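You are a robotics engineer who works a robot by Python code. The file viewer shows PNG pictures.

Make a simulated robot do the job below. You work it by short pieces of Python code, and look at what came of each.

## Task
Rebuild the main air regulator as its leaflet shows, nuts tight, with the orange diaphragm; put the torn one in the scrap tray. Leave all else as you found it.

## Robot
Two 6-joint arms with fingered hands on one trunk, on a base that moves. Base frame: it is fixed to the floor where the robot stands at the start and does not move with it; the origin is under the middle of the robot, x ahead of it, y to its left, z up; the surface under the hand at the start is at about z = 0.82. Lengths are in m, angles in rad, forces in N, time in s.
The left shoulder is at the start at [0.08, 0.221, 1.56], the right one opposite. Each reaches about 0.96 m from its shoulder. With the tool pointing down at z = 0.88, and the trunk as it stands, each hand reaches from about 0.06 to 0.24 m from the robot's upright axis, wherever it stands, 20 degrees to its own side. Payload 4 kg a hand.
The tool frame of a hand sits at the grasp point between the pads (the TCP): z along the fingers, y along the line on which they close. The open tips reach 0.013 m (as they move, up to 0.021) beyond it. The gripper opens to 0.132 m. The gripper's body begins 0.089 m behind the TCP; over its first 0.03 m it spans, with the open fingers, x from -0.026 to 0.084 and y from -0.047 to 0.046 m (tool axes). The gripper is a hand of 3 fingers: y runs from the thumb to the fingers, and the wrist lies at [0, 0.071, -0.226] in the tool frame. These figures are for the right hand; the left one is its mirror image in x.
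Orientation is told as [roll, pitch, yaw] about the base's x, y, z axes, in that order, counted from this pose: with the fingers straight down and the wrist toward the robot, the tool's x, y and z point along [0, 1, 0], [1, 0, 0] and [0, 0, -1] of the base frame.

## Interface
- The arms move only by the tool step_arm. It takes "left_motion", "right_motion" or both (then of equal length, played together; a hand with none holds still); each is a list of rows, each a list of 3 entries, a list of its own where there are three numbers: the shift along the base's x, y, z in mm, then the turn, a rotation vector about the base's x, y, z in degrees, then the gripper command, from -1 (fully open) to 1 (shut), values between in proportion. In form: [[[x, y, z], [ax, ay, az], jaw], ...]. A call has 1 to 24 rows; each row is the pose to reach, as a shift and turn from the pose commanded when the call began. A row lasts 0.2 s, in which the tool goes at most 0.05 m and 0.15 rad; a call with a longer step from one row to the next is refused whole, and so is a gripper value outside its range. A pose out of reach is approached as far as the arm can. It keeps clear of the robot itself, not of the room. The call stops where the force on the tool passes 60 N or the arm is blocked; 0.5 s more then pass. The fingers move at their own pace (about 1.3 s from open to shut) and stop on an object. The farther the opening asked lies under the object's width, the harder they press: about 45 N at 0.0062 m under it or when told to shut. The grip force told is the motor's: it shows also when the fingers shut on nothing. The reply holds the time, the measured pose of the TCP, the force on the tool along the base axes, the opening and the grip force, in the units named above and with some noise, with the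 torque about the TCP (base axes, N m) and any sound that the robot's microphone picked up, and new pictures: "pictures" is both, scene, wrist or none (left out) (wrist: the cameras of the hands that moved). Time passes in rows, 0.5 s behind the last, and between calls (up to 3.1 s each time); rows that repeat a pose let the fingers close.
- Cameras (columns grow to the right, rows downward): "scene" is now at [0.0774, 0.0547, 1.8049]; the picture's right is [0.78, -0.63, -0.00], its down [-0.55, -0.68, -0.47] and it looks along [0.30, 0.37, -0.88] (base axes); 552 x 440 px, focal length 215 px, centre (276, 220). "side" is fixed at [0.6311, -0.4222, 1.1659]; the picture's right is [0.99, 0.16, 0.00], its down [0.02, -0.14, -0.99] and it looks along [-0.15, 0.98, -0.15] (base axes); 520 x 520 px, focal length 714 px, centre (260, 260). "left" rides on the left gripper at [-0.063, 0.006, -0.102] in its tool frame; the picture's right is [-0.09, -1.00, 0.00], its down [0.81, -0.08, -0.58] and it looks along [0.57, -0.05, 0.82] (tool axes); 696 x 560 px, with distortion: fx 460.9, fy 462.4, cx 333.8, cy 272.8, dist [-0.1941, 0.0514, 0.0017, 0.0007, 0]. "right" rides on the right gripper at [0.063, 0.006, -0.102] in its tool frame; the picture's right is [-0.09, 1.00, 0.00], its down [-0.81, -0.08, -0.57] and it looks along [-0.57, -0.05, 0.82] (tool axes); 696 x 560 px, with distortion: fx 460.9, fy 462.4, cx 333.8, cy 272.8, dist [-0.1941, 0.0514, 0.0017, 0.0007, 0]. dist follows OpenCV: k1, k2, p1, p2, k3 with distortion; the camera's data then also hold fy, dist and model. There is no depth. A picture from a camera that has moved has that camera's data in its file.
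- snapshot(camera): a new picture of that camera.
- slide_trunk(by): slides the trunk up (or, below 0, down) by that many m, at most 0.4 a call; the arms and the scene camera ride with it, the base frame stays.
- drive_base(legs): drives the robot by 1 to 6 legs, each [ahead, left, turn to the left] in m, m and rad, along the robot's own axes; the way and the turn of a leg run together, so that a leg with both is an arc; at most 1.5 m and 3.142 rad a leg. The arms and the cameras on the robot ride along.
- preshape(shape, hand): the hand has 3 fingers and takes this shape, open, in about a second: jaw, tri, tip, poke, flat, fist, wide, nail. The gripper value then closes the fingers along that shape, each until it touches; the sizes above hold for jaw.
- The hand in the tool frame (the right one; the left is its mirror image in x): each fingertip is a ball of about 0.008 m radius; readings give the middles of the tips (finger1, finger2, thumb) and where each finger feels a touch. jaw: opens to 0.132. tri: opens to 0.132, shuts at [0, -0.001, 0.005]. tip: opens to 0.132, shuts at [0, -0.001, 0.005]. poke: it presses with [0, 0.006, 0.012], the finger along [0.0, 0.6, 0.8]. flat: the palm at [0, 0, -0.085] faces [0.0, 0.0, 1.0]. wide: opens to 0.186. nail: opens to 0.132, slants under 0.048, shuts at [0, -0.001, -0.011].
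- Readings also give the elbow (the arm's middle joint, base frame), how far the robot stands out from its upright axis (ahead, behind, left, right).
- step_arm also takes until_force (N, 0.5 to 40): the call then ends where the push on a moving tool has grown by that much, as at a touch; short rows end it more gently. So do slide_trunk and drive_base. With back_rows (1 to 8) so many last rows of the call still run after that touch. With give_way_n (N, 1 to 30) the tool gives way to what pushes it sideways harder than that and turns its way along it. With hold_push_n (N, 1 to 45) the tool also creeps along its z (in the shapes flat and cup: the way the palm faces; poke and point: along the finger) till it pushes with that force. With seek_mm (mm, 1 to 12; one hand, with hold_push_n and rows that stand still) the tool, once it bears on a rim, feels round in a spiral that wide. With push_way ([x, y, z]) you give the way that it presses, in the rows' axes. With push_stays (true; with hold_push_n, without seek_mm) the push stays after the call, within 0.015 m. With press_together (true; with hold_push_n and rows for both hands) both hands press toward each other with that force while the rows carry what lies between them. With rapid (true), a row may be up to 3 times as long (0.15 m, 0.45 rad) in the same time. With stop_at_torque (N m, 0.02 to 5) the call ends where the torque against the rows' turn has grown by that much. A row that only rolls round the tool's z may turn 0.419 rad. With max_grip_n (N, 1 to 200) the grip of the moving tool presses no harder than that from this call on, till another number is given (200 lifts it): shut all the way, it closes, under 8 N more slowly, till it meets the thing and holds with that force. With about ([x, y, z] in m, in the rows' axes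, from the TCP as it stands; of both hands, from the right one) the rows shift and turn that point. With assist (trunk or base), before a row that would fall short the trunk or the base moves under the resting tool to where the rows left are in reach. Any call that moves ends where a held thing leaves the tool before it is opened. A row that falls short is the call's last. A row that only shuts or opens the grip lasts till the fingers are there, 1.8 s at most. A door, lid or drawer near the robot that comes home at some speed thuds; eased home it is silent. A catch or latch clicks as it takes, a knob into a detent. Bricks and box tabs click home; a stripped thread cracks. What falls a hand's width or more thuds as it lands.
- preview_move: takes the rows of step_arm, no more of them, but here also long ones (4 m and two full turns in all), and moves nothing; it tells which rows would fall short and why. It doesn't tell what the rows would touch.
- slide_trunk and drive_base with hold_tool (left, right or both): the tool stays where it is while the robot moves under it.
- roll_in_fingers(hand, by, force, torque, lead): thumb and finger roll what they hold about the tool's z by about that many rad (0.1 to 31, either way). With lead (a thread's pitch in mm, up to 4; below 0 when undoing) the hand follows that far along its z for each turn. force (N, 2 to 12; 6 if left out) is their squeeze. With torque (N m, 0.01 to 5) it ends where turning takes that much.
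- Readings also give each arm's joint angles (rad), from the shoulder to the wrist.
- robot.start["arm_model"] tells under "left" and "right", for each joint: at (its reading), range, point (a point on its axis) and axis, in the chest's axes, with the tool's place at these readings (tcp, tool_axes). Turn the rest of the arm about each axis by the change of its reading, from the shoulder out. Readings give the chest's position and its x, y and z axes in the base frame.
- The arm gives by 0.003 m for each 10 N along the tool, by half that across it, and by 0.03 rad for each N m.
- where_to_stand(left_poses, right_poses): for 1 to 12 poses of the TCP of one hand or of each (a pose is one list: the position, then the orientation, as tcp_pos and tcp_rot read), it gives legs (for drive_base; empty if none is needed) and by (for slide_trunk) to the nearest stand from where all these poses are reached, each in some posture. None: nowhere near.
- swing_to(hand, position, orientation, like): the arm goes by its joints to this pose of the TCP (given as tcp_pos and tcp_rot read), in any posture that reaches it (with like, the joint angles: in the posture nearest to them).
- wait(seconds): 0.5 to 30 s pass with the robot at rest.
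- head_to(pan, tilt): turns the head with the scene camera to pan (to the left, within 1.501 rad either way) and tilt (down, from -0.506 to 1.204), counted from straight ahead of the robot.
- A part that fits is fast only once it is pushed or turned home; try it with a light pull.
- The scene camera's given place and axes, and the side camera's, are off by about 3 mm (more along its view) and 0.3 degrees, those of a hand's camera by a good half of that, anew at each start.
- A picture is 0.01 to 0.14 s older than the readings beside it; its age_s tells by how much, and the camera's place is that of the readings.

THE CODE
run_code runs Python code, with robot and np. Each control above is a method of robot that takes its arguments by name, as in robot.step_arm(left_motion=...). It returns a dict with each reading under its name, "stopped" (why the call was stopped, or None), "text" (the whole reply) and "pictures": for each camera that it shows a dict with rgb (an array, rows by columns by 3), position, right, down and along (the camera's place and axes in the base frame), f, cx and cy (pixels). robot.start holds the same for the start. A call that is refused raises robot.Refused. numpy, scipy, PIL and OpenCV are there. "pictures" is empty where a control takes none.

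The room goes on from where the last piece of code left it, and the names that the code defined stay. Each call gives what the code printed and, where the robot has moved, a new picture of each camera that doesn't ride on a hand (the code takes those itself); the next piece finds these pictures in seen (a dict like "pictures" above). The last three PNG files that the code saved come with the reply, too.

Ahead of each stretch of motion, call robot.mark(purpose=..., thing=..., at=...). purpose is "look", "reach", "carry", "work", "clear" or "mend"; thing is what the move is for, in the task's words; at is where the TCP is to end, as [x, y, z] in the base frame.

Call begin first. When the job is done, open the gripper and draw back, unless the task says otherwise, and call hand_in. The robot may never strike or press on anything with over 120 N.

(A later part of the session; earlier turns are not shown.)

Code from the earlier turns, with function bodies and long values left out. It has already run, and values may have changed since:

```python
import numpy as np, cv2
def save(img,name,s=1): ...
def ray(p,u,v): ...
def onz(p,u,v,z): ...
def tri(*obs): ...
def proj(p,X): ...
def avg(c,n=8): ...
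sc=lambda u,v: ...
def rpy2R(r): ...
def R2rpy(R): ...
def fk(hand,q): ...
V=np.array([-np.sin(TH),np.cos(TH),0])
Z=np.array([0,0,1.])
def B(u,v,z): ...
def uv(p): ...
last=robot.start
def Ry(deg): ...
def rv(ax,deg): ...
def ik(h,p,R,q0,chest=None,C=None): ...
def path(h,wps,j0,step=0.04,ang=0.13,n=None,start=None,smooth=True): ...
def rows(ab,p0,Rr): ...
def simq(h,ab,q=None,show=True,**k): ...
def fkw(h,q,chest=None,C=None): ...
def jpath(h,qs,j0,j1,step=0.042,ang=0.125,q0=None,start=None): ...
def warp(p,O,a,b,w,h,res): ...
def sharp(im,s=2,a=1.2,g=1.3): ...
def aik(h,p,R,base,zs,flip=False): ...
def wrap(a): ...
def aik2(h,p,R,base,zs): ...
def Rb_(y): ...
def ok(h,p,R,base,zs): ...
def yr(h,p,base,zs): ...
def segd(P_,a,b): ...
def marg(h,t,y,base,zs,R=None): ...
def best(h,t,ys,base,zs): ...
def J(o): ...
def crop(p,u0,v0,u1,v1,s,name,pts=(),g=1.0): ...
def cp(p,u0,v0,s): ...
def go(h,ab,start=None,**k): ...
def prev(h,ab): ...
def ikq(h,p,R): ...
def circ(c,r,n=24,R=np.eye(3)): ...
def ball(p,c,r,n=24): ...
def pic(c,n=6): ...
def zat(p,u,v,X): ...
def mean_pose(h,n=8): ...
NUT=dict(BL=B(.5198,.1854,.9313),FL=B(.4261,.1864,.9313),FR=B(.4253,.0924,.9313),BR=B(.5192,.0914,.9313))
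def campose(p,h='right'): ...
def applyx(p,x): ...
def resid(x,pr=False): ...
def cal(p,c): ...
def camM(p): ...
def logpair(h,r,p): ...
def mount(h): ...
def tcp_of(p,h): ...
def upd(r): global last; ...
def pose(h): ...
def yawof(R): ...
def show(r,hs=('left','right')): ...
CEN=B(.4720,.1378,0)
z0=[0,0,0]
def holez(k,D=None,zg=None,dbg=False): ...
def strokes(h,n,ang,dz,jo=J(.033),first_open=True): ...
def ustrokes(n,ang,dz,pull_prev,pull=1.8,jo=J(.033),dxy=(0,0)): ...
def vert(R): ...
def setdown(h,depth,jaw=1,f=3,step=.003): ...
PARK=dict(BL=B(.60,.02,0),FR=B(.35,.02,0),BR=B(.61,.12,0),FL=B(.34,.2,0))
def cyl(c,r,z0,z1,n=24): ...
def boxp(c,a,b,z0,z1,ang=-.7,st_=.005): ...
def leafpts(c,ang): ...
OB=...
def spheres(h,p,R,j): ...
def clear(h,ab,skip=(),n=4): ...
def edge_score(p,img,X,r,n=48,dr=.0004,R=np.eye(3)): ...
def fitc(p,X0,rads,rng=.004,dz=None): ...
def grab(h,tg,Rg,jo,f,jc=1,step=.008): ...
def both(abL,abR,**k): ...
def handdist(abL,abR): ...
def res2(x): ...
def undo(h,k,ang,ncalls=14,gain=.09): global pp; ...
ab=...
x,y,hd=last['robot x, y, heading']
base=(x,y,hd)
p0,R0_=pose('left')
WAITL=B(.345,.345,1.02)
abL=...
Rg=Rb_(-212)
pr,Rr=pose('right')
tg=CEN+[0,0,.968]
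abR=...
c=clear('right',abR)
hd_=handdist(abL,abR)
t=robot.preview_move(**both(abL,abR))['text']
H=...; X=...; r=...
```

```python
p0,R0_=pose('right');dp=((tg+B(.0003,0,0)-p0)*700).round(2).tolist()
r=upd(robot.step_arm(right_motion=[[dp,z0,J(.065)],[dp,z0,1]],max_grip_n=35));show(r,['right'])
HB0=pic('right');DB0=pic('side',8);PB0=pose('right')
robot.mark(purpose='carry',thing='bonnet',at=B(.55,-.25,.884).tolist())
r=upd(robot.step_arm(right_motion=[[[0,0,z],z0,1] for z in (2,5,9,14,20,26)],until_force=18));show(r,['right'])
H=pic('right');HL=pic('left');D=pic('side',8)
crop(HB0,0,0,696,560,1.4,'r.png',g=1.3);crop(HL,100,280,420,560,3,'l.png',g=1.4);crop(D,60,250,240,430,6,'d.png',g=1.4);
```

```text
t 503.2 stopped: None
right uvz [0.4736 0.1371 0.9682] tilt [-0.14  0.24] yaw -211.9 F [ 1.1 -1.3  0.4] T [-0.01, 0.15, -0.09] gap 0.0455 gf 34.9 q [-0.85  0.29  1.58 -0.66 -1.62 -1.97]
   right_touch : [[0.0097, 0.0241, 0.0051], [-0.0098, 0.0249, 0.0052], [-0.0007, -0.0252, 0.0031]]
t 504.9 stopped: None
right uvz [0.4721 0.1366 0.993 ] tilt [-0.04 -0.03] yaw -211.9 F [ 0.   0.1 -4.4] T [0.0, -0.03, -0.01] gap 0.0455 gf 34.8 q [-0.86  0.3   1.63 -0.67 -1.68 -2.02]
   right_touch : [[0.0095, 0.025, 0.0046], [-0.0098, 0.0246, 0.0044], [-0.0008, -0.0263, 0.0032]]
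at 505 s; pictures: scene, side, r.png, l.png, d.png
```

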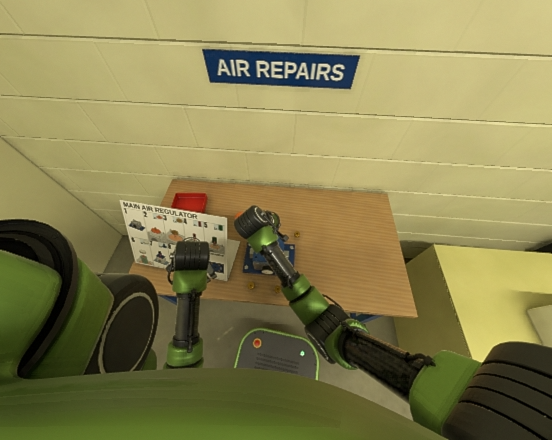

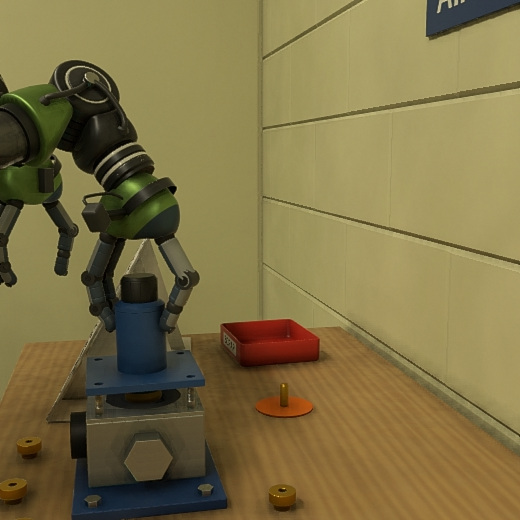

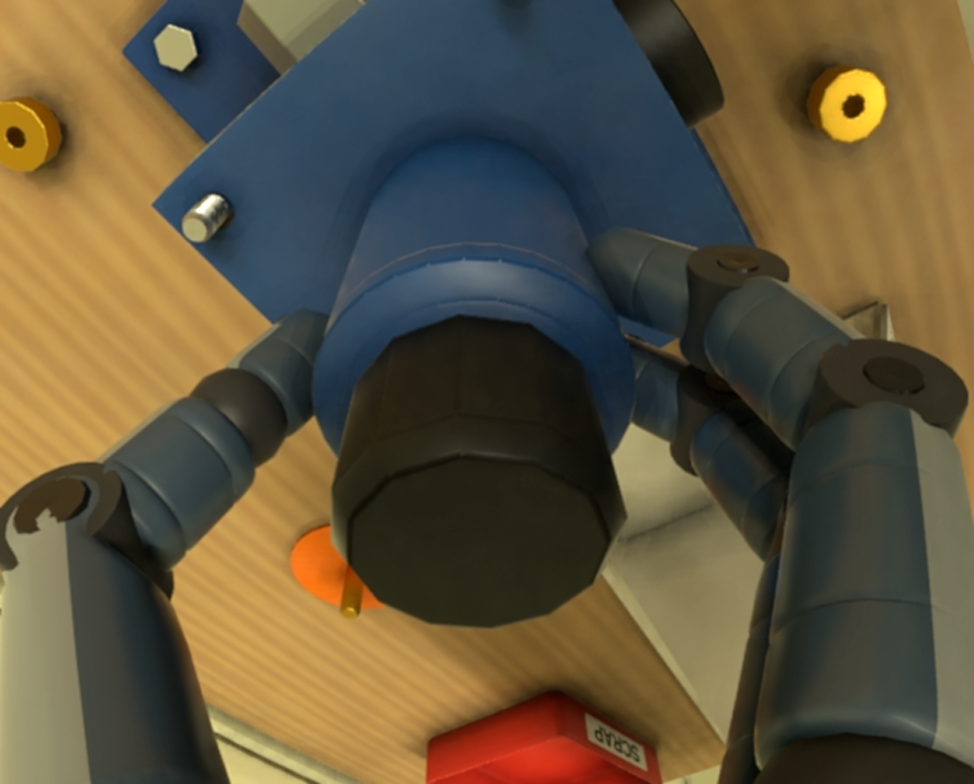

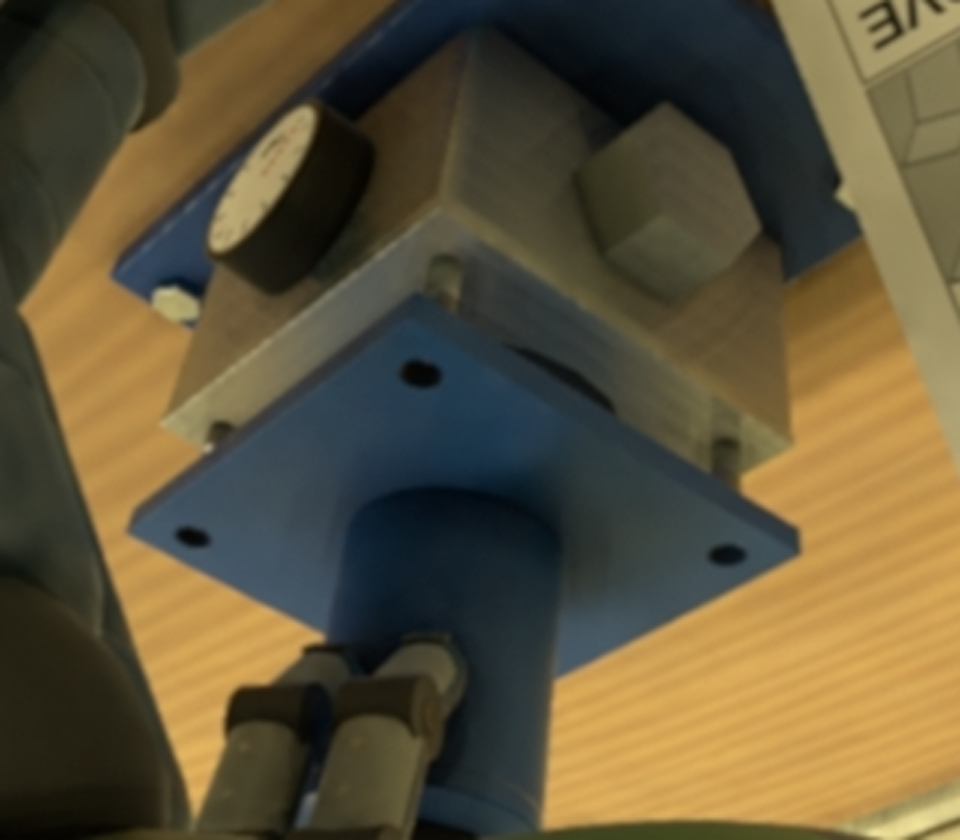

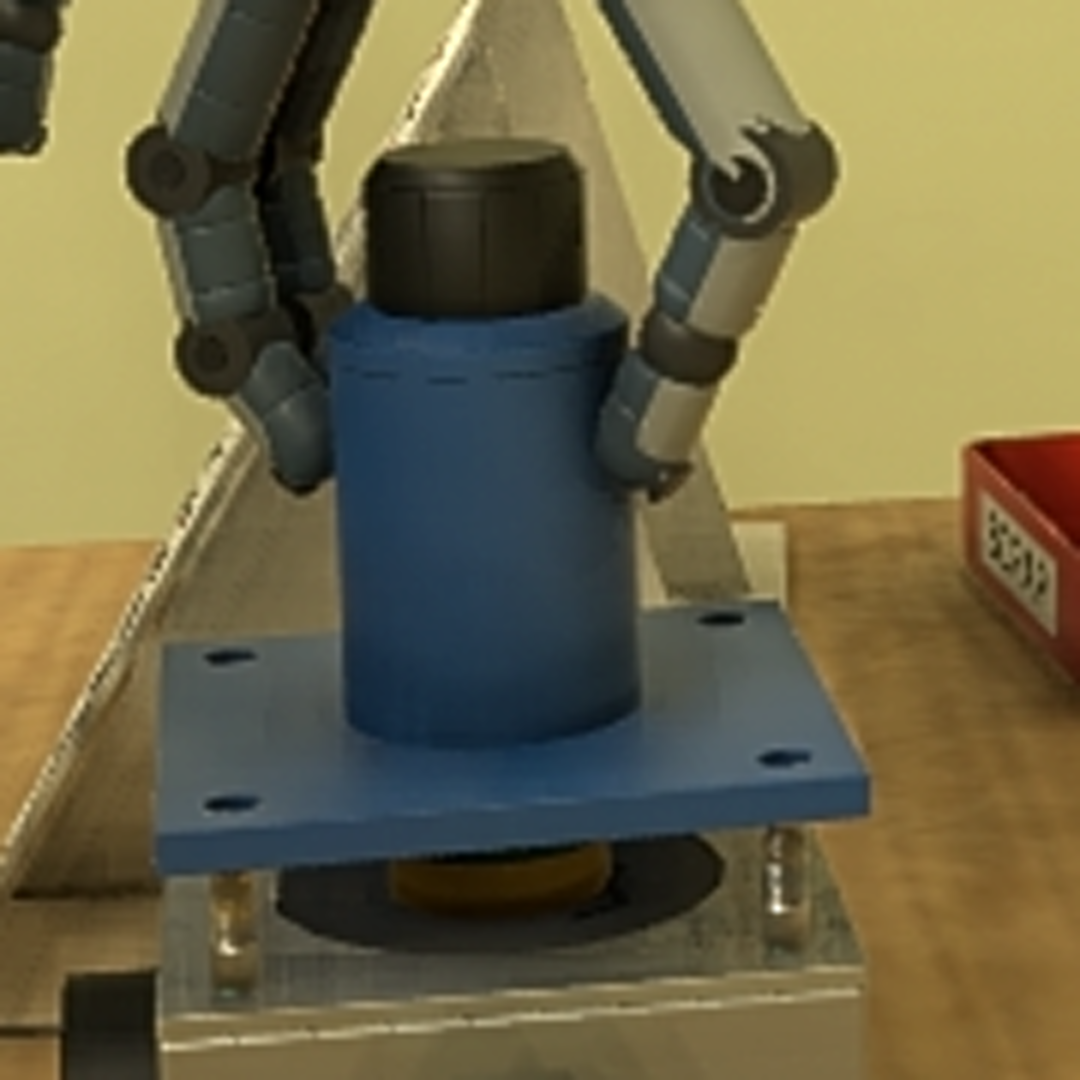

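```python
HB1,HLB1,DB1,PB1=H,HL,D,pose('right')
r=upd(robot.step_arm(right_motion=[[[0,0,z],z0,1] for z in (5,15,28,42,56,68,74)]));show(r,['right'])
H=pic('right');HL=pic('left');D=pic('side',8)
crop(HL,100,280,420,560,3,'l.png',g=1.4);crop(D,60,250,240,430,6,'d.png',g=1.4);
```

```text
t 506.6 stopped: None
right uvz [0.4721 0.1371 1.0677] tilt [-0.08  0.05] yaw -211.8 F [ 0.8 -0.2 -4.5] T [0.01, 0.03, 0.01] gap 0.0455 gf 35.0 q [-0.86  0.37  1.76 -0.69 -1.83 -2.14]
   right_touch : [[0.0099, 0.0248, 0.0043], [-0.0096, 0.025, 0.0048], [-0.0008, -0.026, 0.0033]]
at 507 s; pictures: scene, side, l.png, d.png
```

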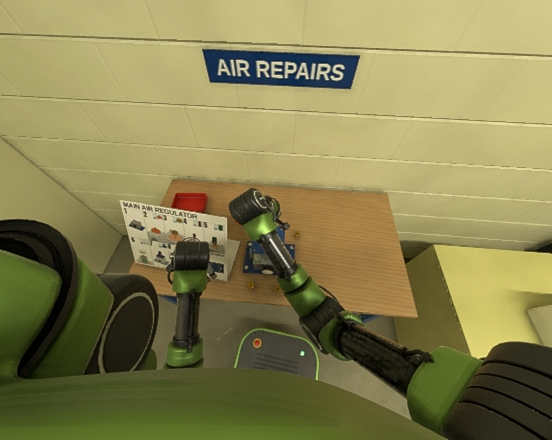

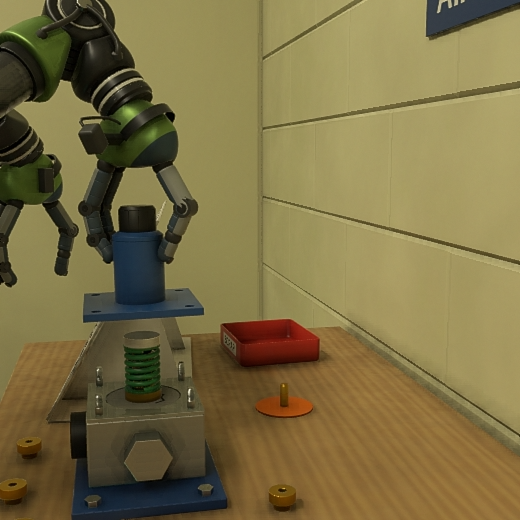

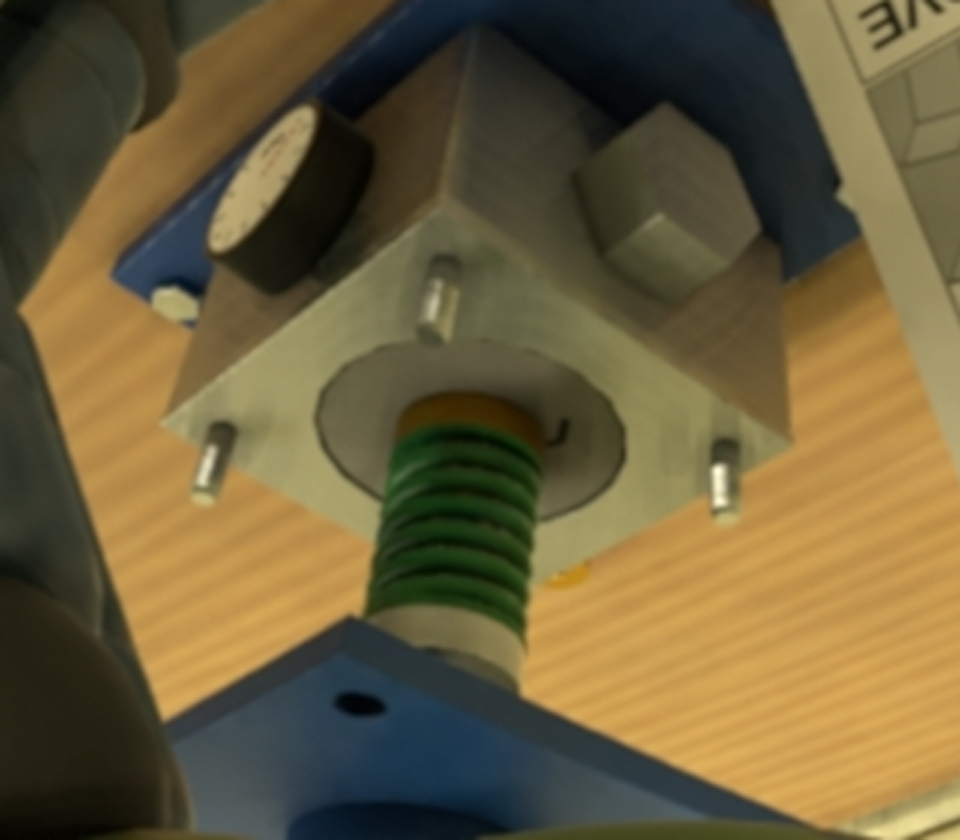

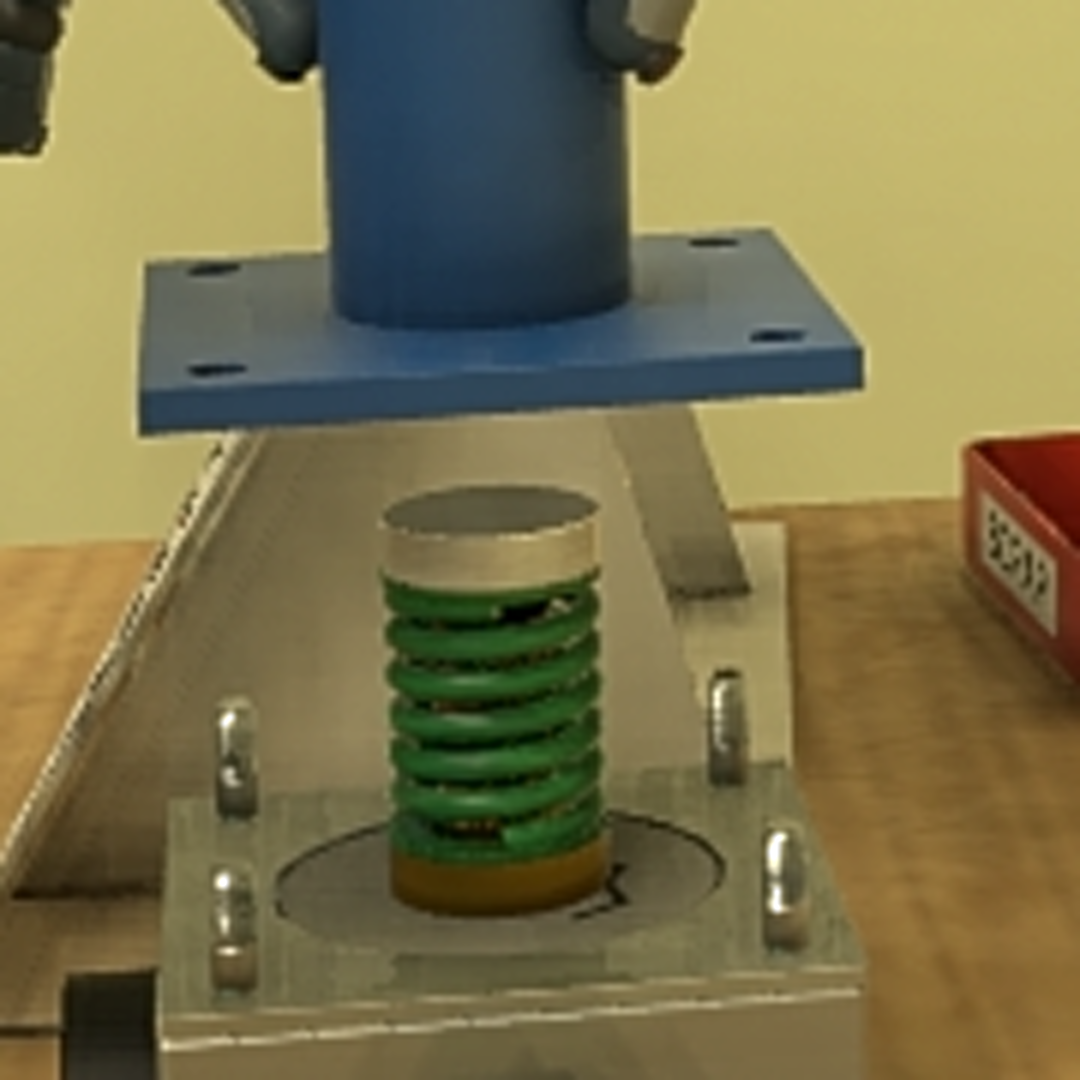

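```python
HB2,HLB2,DB2,PB2=H,HL,D,pose('right')
OB.pop('bonnet');OB['studs']=np.vstack([cyl(NUT[k],.004,.905,.9265,8) for k in NUT]);OB['stack']=cyl(CEN,.02,.905,.976)
p0,R0_=pose('right');PARK['bon']=B(.54,-.25,0)
ab=path('right',[(B(.48,.03,1.065),R0_,1),(B(.52,-.16,1.01),R0_,1),(PARK['bon']+[0,0,.925],R0_,1),(PARK['bon']+[0,0,.892],R0_,1)],1,step=.036)
simq('right',ab);print(clear('right',ab))
if prev('right',ab):
    r=go('right',ab);show(r,['right'])
    if not r['stopped']:
        r=setdown('right',.014,f=5);show(r,['right'])
H=pic('right');D=pic('side',10);HL=pic('left',8)
crop(H,0,0,696,560,1.4,'r.png',g=1.3);crop(D,80,320,210,430,9,'d.png',g=1.4);
```

```text
0 [0.473 0.121 1.068] [-0.82  0.36  1.77 -0.68 -1.82 -2.17] 0.0
1 [0.474 0.09  1.067] [-0.77  0.32  1.84 -0.66 -1.8  -2.22] 0.0
2 [0.477 0.059 1.066] [-0.71  0.28  1.89 -0.64 -1.79 -2.27] 0.0
3 [0.48  0.028 1.065] [-0.65  0.24  1.94 -0.61 -1.76 -2.32] 0.0
4 [ 0.485 -0.002  1.062] [-0.58  0.22  1.97 -0.58 -1.73 -2.37] 0.0
5 [ 0.491 -0.033  1.056] [-0.5   0.19  1.98 -0.55 -1.69 -2.41] 0.0
6 [ 0.498 -0.064  1.048] [-0.43  0.17  1.98 -0.51 -1.64 -2.46] 0.0
7 [ 0.504 -0.093  1.038] [-0.35  0.16  1.97 -0.47 -1.59 -2.5 ] 0.0
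8 [ 0.511 -0.122  1.027] [-0.28  0.15  1.94 -0.43 -1.53 -2.54] 0.0
9 [ 0.518 -0.149  1.015] [-0.21  0.14  1.91 -0.4  -1.48 -2.58] 0.0
10 [ 0.523 -0.176  1.002] [-0.15  0.14  1.87 -0.36 -1.42 -2.62] 0.0
11 [ 0.53  -0.205  0.983] [-0.08  0.14  1.82 -0.33 -1.34 -2.66] 0.0
12 [ 0.536 -0.232  0.961] [-0.02  0.15  1.74 -0.3  -1.26 -2.7 ] 0.0
13 [ 0.54  -0.248  0.936] [ 0.02  0.15  1.66 -0.28 -1.18 -2.71] 0.0
14 [ 0.54  -0.25   0.909] [ 0.02  0.15  1.59 -0.29 -1.1  -2.69] 0.0
15 [ 0.54  -0.25   0.892] [ 0.02  0.15  1.54 -0.3  -1.06 -2.67] 0.0
[(0.078, 'stack', 'tip', 0), (0.129, 'studs', 'tip', 1), (0.139, 'leaf', 'k2', 0), (0.148, 'body', 'tip', 2)]
16 every row is in reach
t 511.0 stopped: None
right uvz [ 0.5393 -0.2475  0.8935] tilt [-0.09  0.05] yaw -211.8 F [ 0.7  0.6 -4.9] T [-0.02, -0.01, -0.01] gap 0.0454 gf 35.0 q [ 0.02  0.13  1.58 -0.3  -1.07 -2.67]
   right_touch : [[0.0105, 0.0241, 0.0049], [-0.0107, 0.0253, 0.0054], [-0.0005, -0.0258, 0.0032]]
t 512.8 stopped: stopped in row 5 (right hand): the force on the tool changed by as much as was asked; the commanded pose now lies on the row's line, as far along as the tool got
right uvz [ 0.5395 -0.2492  0.8834] tilt [-0.15  0.22] yaw -211.9 F [-1.   0.6 -3.2] T [0.03, 0.06, -0.02] gap 0.0455 gf 35.3 q [ 0.02  0.13  1.54 -0.3  -1.04 -2.66]
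   right_touch : [[0.01, 0.0238, 0.005], [-0.011, 0.0249, 0.0054], [-0.0004, -0.0269, 0.0038]]
   stopped in row 5 (right hand) : the force on the tool changed by as much as was asked; the commanded pose now lies on the row's line, as far along as the tool got
at 513 s; pictures: scene, side, r.png, d.png
```

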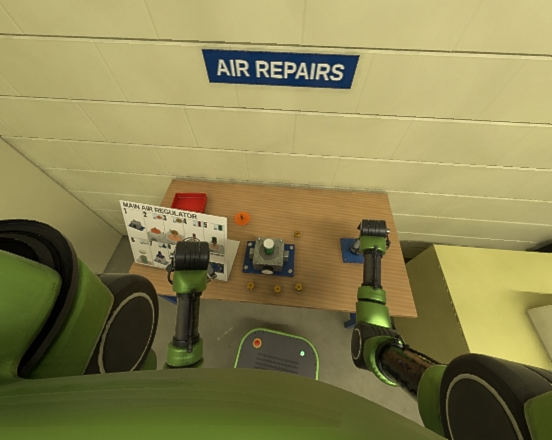

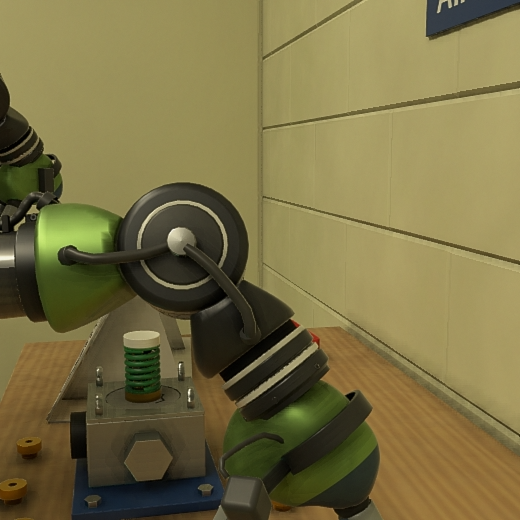

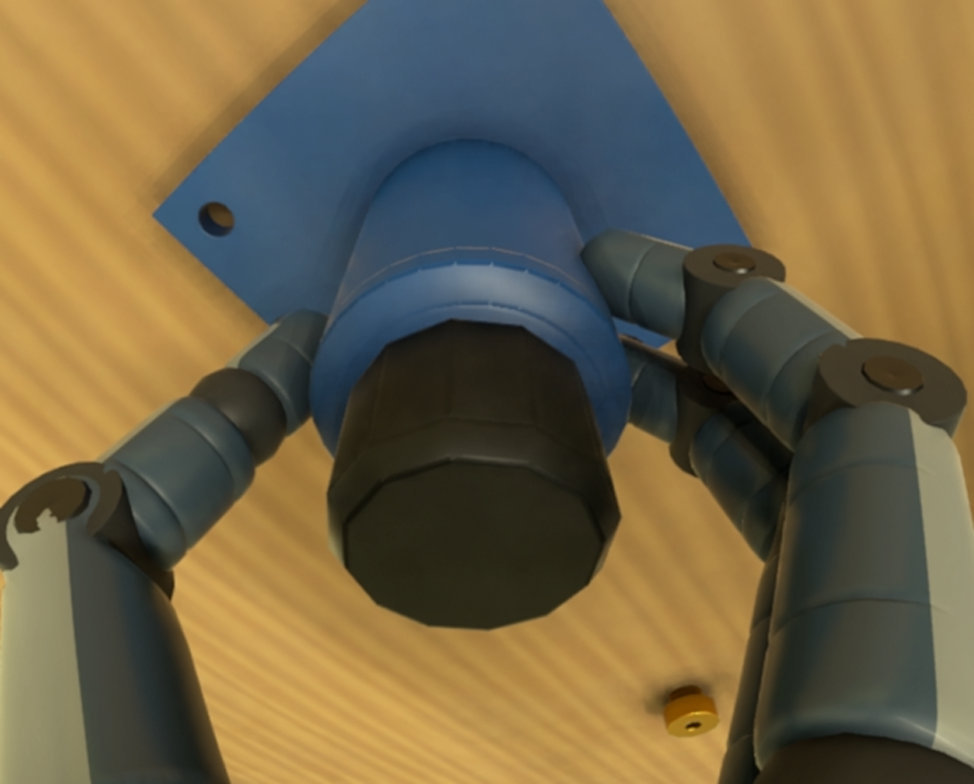

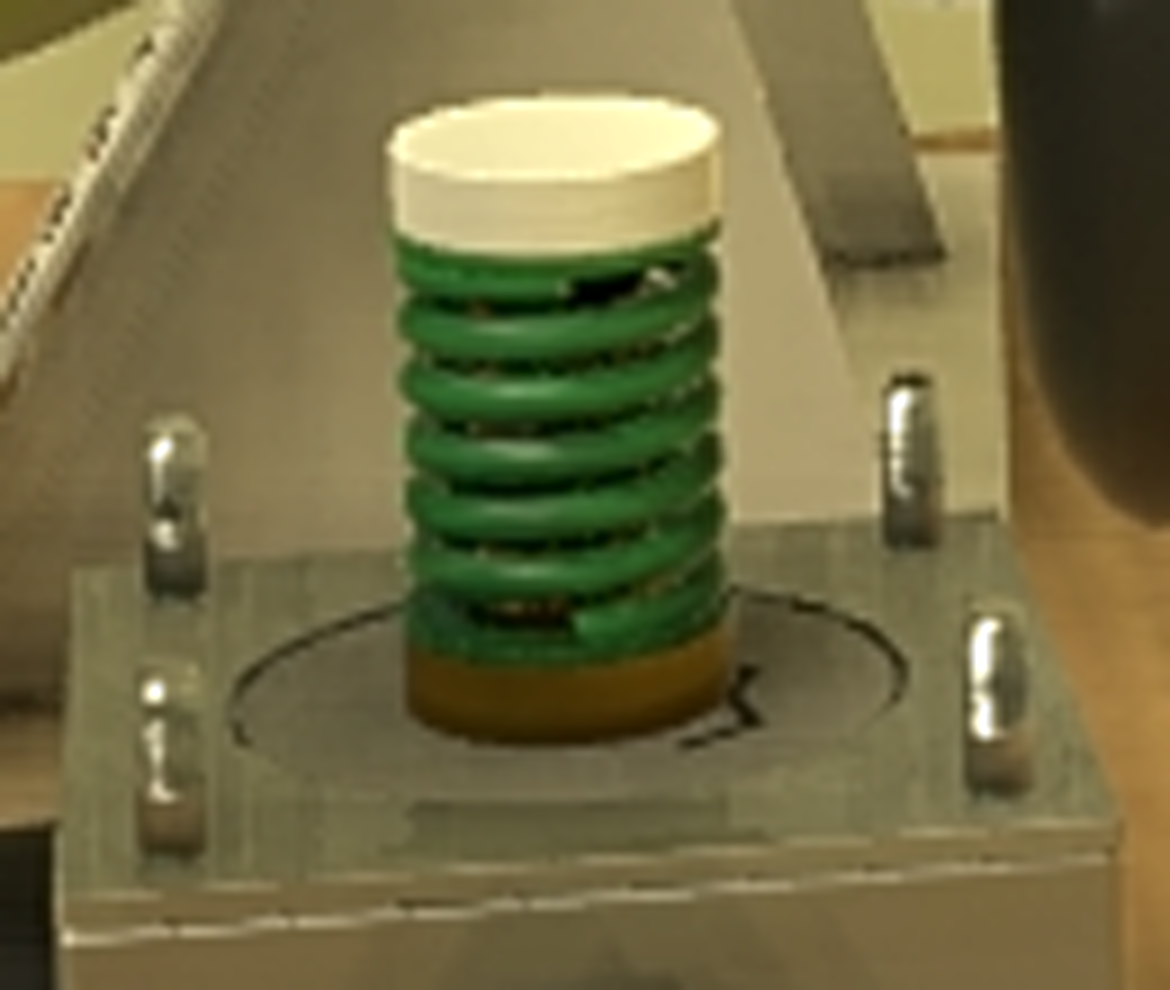

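```python
PBON=pose('right');HBON=H;DS0=D;HLS0=HL
d9=cp(D,80,320,9);Fr=CEN-V*.02
for n_,(a,b,X) in dict(captop=(555,137,CEN),capfront=(555,180,Fr),capbot=(555,253,Fr),seattop=(565,664,Fr),seatbot=(565,744,Fr),stud=(990,612,NUT['BR']),studbase=(997,785,NUT['BR'])).items(): print(n_,round(zat(*d9(a,b),X),4))
print('cap centre',uv(onz(*d9(555,137),zat(*d9(555,137),CEN))),'dia',np.linalg.norm(onz(*d9(390,148),.975)-onz(*d9(722,128),.975)))
OB['bon']=np.vstack([boxp(PBON[0],.06,.06,.82,.828),cyl(PBON[0],.027,.828,.903),cyl(PBON[0],.0195,.903,.93)])
p0,R0_=PBON;Rg=Rb_(-200)
ab=[(p0,R0_,J(.075)),(p0+[0,0,.012],R0_,J(.075))]
ab+=path('right',[(p0+B(0,.002,.055),R0_,J(.075)),(B(.52,-.19,.985),R0_,J(.07)),(B(.475,.05,1.012),Rb_(-202),J(.06)),(CEN+B(0,-.012,1.005),Rg,J(.058)),(CEN+[0,0,.997],Rg,J(.058))],J(.075),start=(ab[-1][0],R0_),step=.04)
c=clear('right',ab);print(c,handdist([(*pose('left'),0)],ab))
if prev('right',ab) and c[0][0]>.005:
    robot.mark(purpose='reach',thing='spring cap',at=(CEN+[0,0,.977]).tolist())
    r=go('right',ab);show(r,['right'])
    H=pic('right');X,sc_=fitc(H,CEN+[0,0,.9752],[.0198]);print(uv(X),sc_)
    crop(H,100,0,600,420,2.4,'r.png',[circ(X,.0198)],g=1.1);
```

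```text
captop 0.9734
capfront 0.9733
capbot 0.9644
seattop 0.9141
seatbot 0.9043
stud 0.9259
studbase 0.905
cap centre [0.4719 0.1378 0.9734] dia 0.03926746095704459
[(0.01, 'bon', 'tip', 0), (0.015, 'stack', 'tip', 15), (0.062, 'studs', 'tip', 15), (0.079, 'body', 'tip', 15)] (np.float64(0.075), 15, 'wrist', 'wrist')
16 every row is in reach
t 518.2 stopped: None
right uvz [0.4711 0.1397 0.9947] tilt [ 0.22 -0.03] yaw -200.2 F [-0.7 -0.2  0.5] T [-0.01, -0.01, 0.0] gap 0.0582 gf 0.0 q [-0.85  0.27  1.68 -0.61 -1.57 -2.18]
[0.4713 0.1368 0.9752] 6.024923250608535
at 518 s; pictures: scene, side, r.png
```

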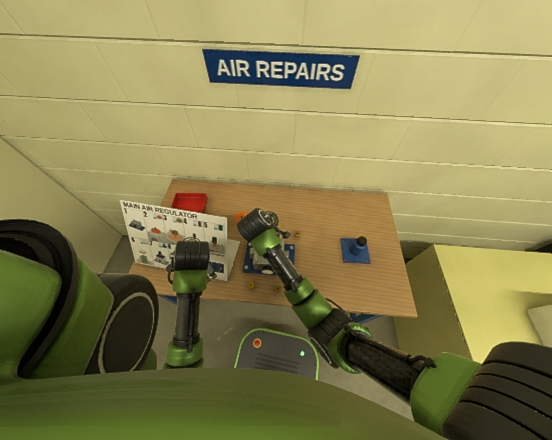

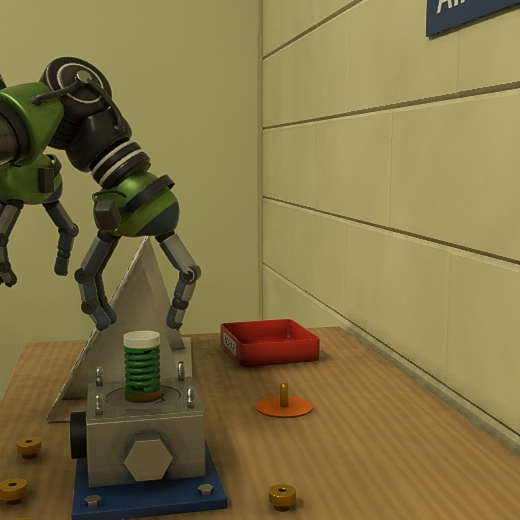

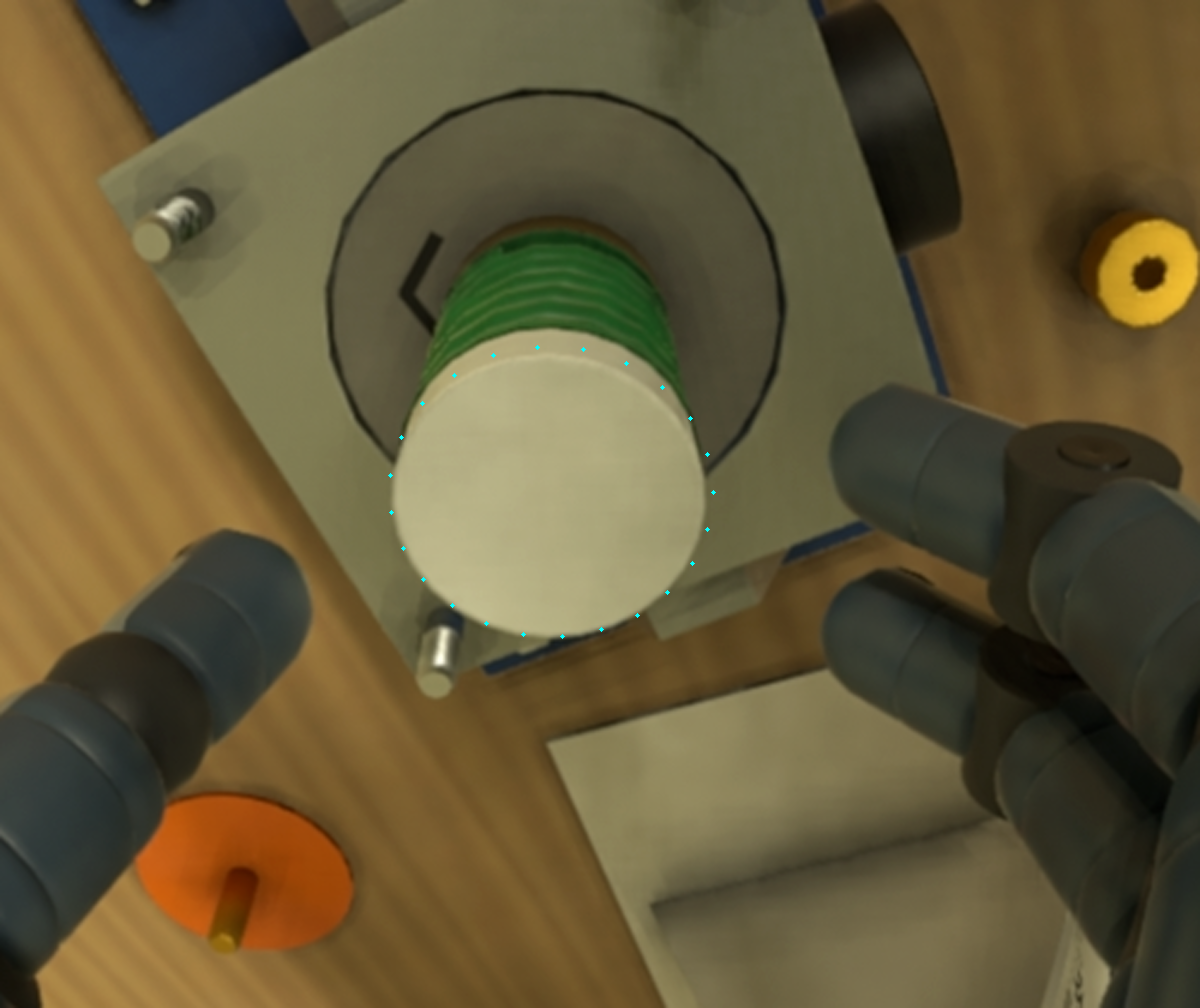

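```python
tg=CEN+[0,0,.9748]
r=go('right',path('right',[(tg,Rg,J(.048))],J(.058),n=3));show(r,['right']);print(uv(np.array(r['right_tcp_pos'])))
D=pic('side',8);pr_,Rr=pose('right');tips=[pr_+Rr@np.array(t) for t in last['right_fingertips']]
crop(D,80,290,210,390,9,'d.png',[ball(D,t,.008,12) for t in tips],g=1.3);
```

```text
t 519.3 stopped: None
right uvz [0.4732 0.137  0.9746] tilt [ 0.18 -0.18] yaw -199.7 F [-0.5 -0.2  0.5] T [0.0, -0.01, 0.01] gap 0.0459 gf 0.0 q [-0.84  0.26  1.64 -0.6  -1.52 -2.17]
[0.4734 0.1384 0.9756]
at 519 s; pictures: scene, side, d.png
```

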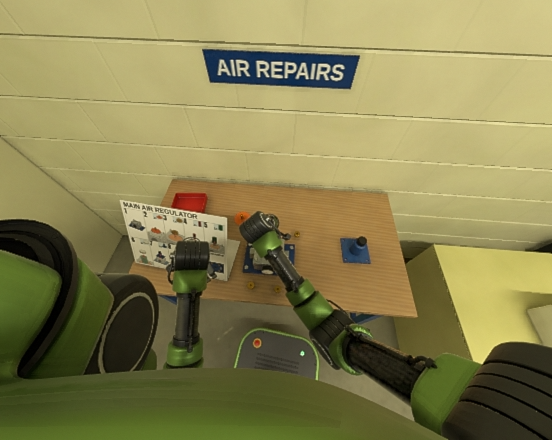

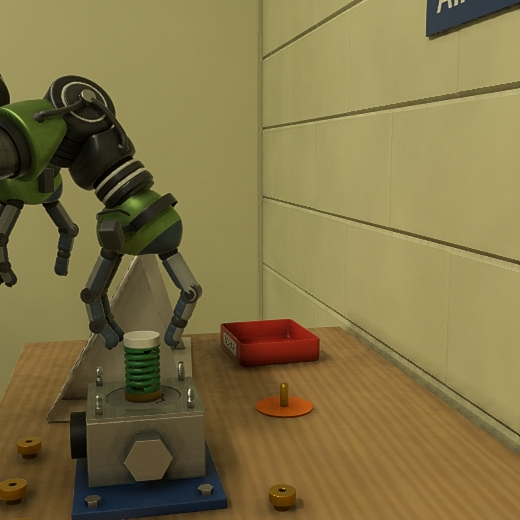

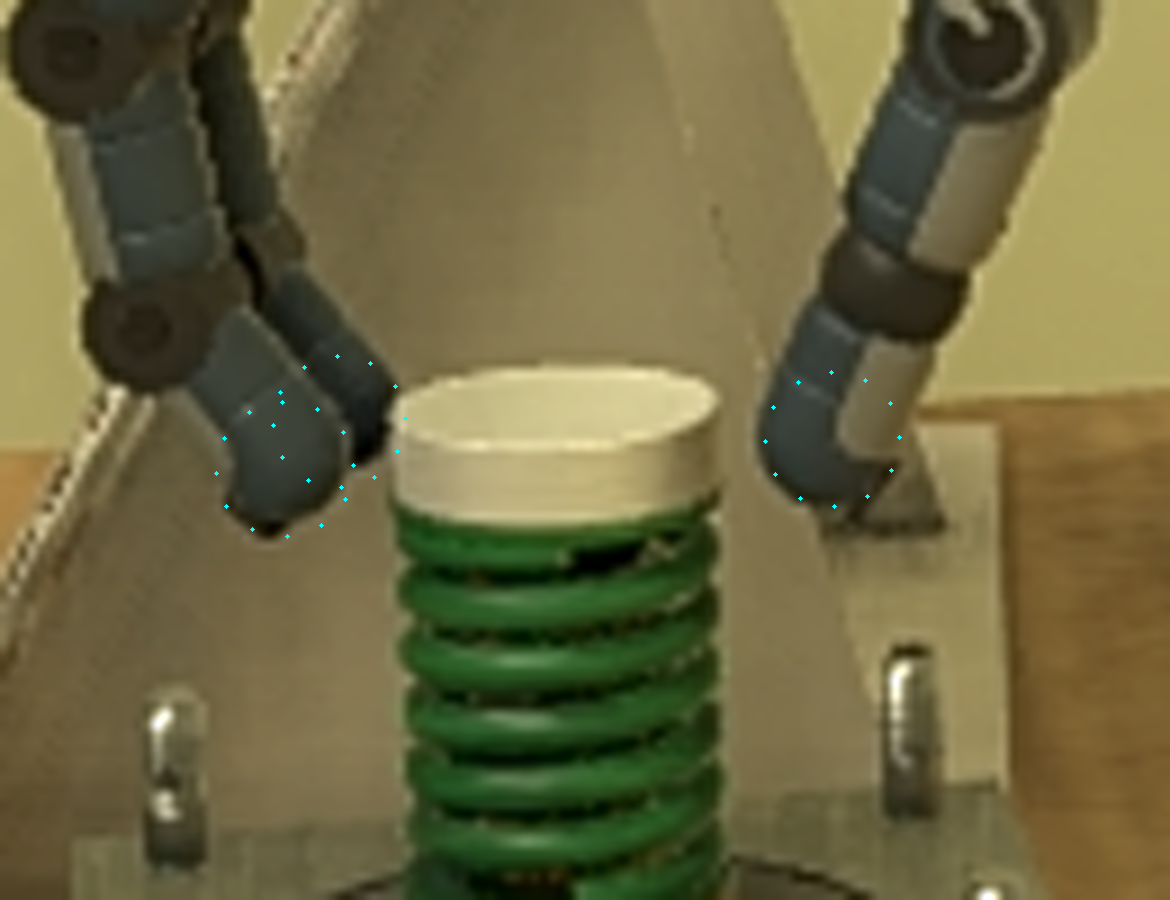

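```python
dp=(B(-.6,0,-.9)).round(2).tolist()
r=upd(robot.step_arm(right_motion=[[dp,z0,J(.043)],[dp,z0,1]],max_grip_n=9));show(r,['right'])
PC0=pose('right');HC0=pic('right')
PARK['cap']=B(.405,-.075,0)
robot.mark(purpose='carry',thing='spring cap',at=(PARK['cap']+[0,0,.832]).tolist())
r=upd(robot.step_arm(right_motion=[[[0,0,z],z0,1] for z in (2,7,15,23,28)]));show(r,['right'])
H=pic('right');HL=pic('left');D=pic('side',8)
crop(H,100,0,600,420,2,'r.png',g=1.1);crop(HL,100,280,420,560,3,'l.png',g=1.4);crop(D,80,270,210,410,8,'d.png',g=1.3);
```

```text
t 520.8 stopped: None
right uvz [0.4736 0.1355 0.9759] tilt [ 0.18 -0.11] yaw -199.7 F [-0.8  1.2  1.4] T [0.06, 0.04, 0.02] gap 0.0342 gf 9.3 q [-0.84  0.26  1.64 -0.6  -1.52 -2.16]
   right_touch : [[0.009, 0.0177, 0.005], [-0.0103, 0.0191, 0.005], [-0.0001, -0.0179, 0.003]]
t 522.3 stopped: None
right uvz [0.4721 0.1367 1.0014] tilt [ 0.17 -0.16] yaw -199.7 F [ 0.1 -0.5 -0.8] T [0.01, -0.02, -0.02] gap 0.0336 gf 9.3 q [-0.84  0.27  1.7  -0.6  -1.58 -2.21]
   right_touch : [[0.0087, 0.0177, 0.0045], [-0.009, 0.0189, 0.0057], [-0.0003, -0.0176, 0.0045]]
at 522 s; pictures: scene, side, r.png, l.png, d.png
```

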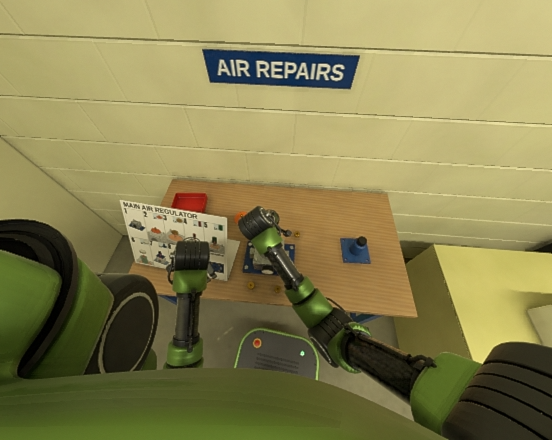

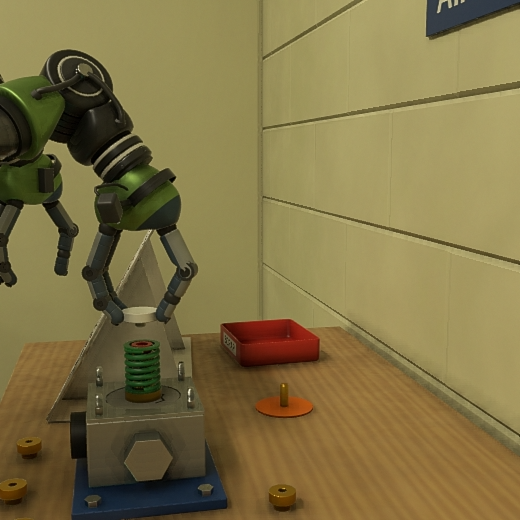

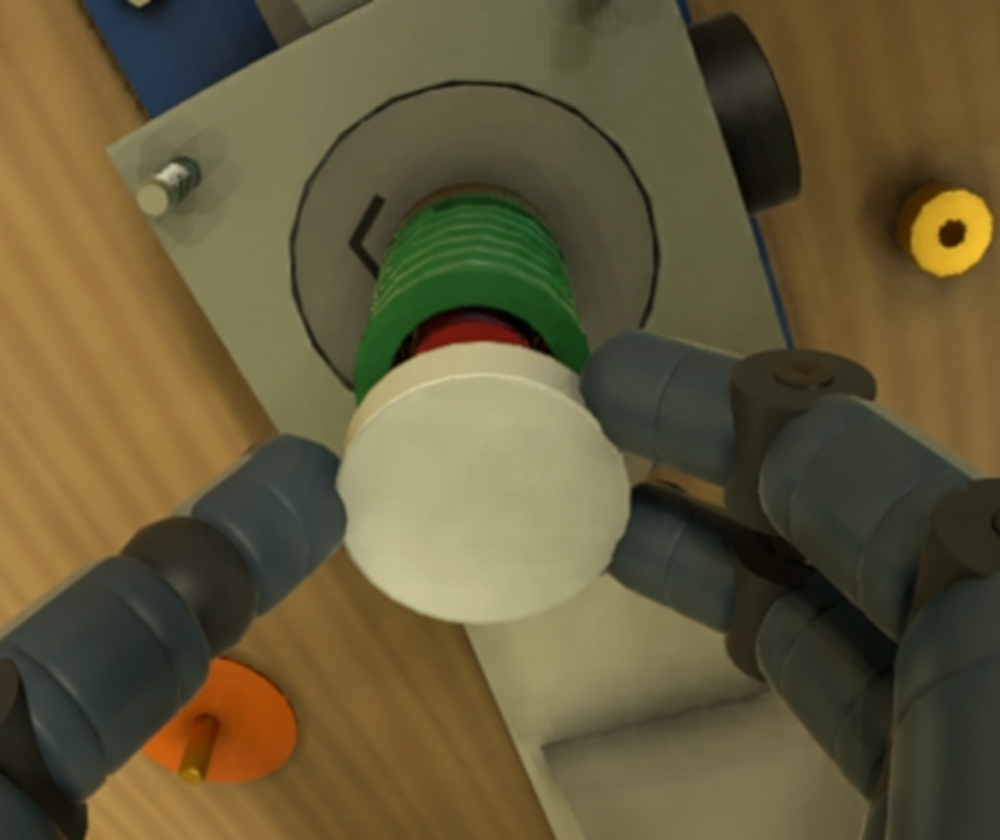

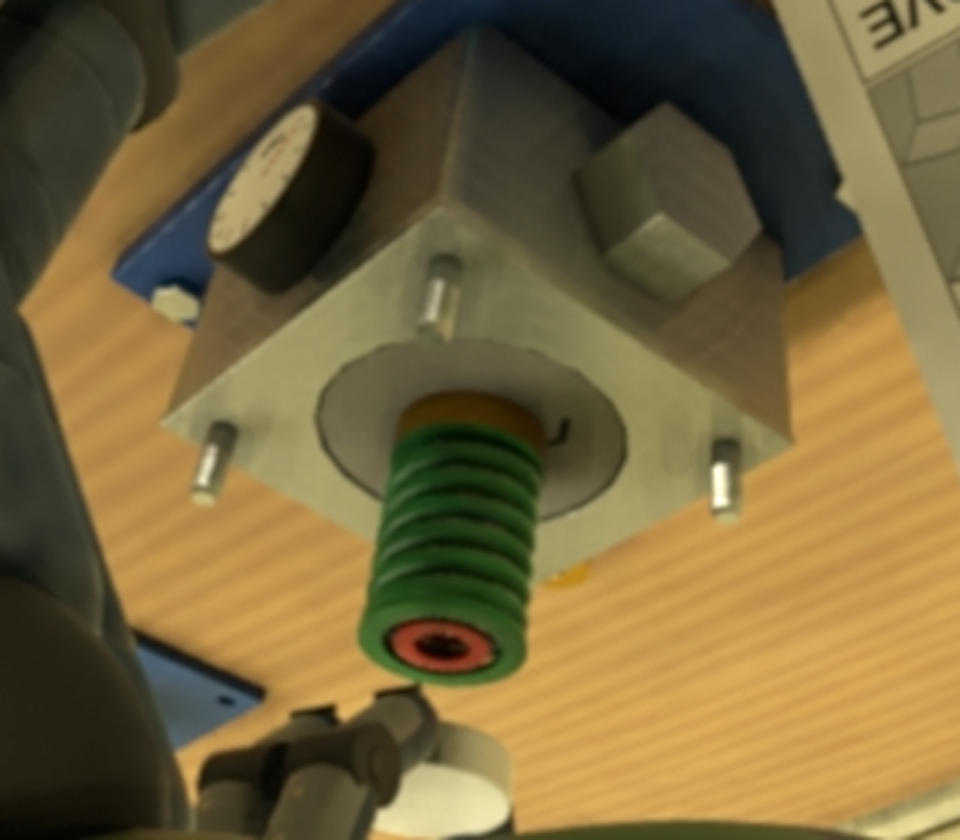

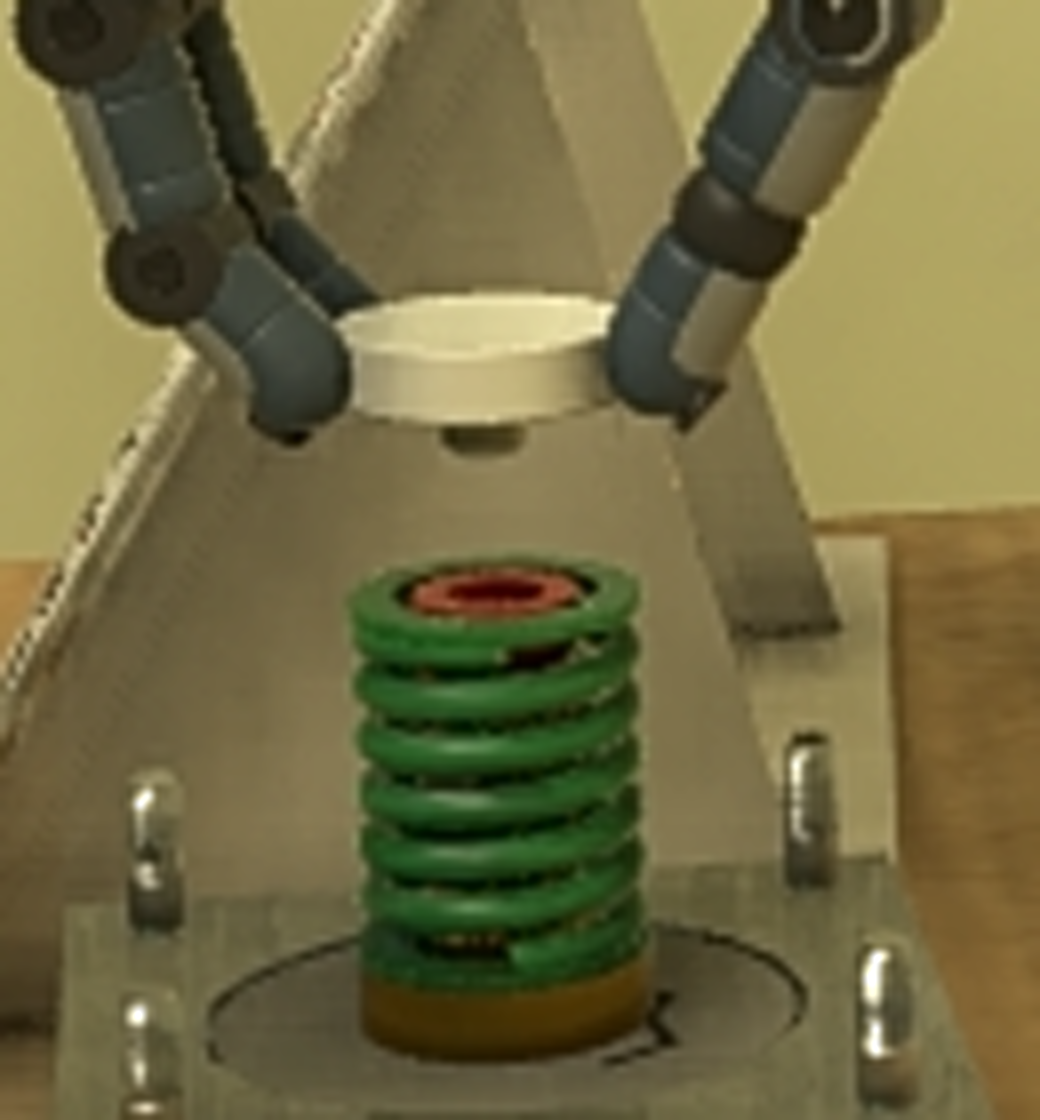

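```python
HC1,HLC1,DC1,PC1=H,HL,D,pose('right')
d8=cp(D,80,270,8);Xc=pose('right')[0]
print('cap top',zat(*d8(483,322),Xc),'cap bot',zat(*d8(483,422),Xc-V*.0195),'spigot bot',zat(*d8(483,455),Xc-V*.0055),'spigot dia',(526-441)/8/714*.79,'spring top',zat(*d8(496,592),CEN),'red od',(585-410)/8/714*.79,'red id',(545-449)/8/714*.79,'green id',(597-396)/8/714*.79)
OB['stack']=cyl(CEN,.02,.905,.965)
p0,R0_=pose('right')
ab=path('right',[(B(.46,.07,1.0),R0_,1),(B(.42,-.04,.945),R0_,1),(PARK['cap']+[0,0,.875],R0_,1),(PARK['cap']+[0,0,.845],R0_,1)],1,step=.036)
c=clear('right',ab);print(c)
if prev('right',ab) and c[0][0]>.005:
    r=go('right',ab);show(r,['right'])
    if not r['stopped']:
        r=setdown('right',.012,f=2,step=.002);show(r,['right'])
H=pic('right');crop(H,100,0,600,420,2,'r.png',g=1.1);
```

```text
cap top 1.001339176415963 cap bot 0.9921215977955408 spigot bot 0.9843161270406655 spigot dia 0.01175595238095238 spring top 0.9635926311016567 red od 0.02420343137254902 red id 0.013277310924369748 green id 0.02779936974789916
[(0.023, 'stack', 'tip', 0), (0.04, 'nFR', 'k2', 10), (0.062, 'studs', 'tip', 2), (0.078, 'body', 'k2', 10)]
11 every row is in reach
t 525.5 stopped: None
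right uvz [ 0.404  -0.0749  0.8459] tilt [ 0.23 -0.11] yaw -199.8 F [-0.7  0.8  0.2] T [0.01, 0.01, 0.0] gap 0.0332 gf 9.0 q [-0.45 -0.21  1.8  -0.48 -1.05 -2.34]
   right_touch : [[0.0088, 0.0179, 0.0049], [-0.0097, 0.0193, 0.0049], [0.0004, -0.0178, 0.0045]]
t 527.2 stopped: stopped in row 6 (right hand): the force on the tool changed by as much as was asked; the commanded pose now lies on the row's line, as far along as the tool got
right uvz [ 0.4047 -0.0759  0.8378] tilt [ 0.25 -0.01] yaw -199.8 F [ 0.1 -1.1 -0.4] T [0.04, -0.04, 0.04] gap 0.0331 gf 9.3 q [-0.45 -0.21  1.77 -0.49 -1.03 -2.33]
   right_touch : [[0.0087, 0.018, 0.0053], [-0.0102, 0.0194, 0.0054], [0.0003, -0.0187, 0.0033]]
   stopped in row 6 (right hand) : the force on the tool changed by as much as was asked; the commanded pose now lies on the row's line, as far along as the tool got
at 527 s; pictures: scene, side, r.png
```

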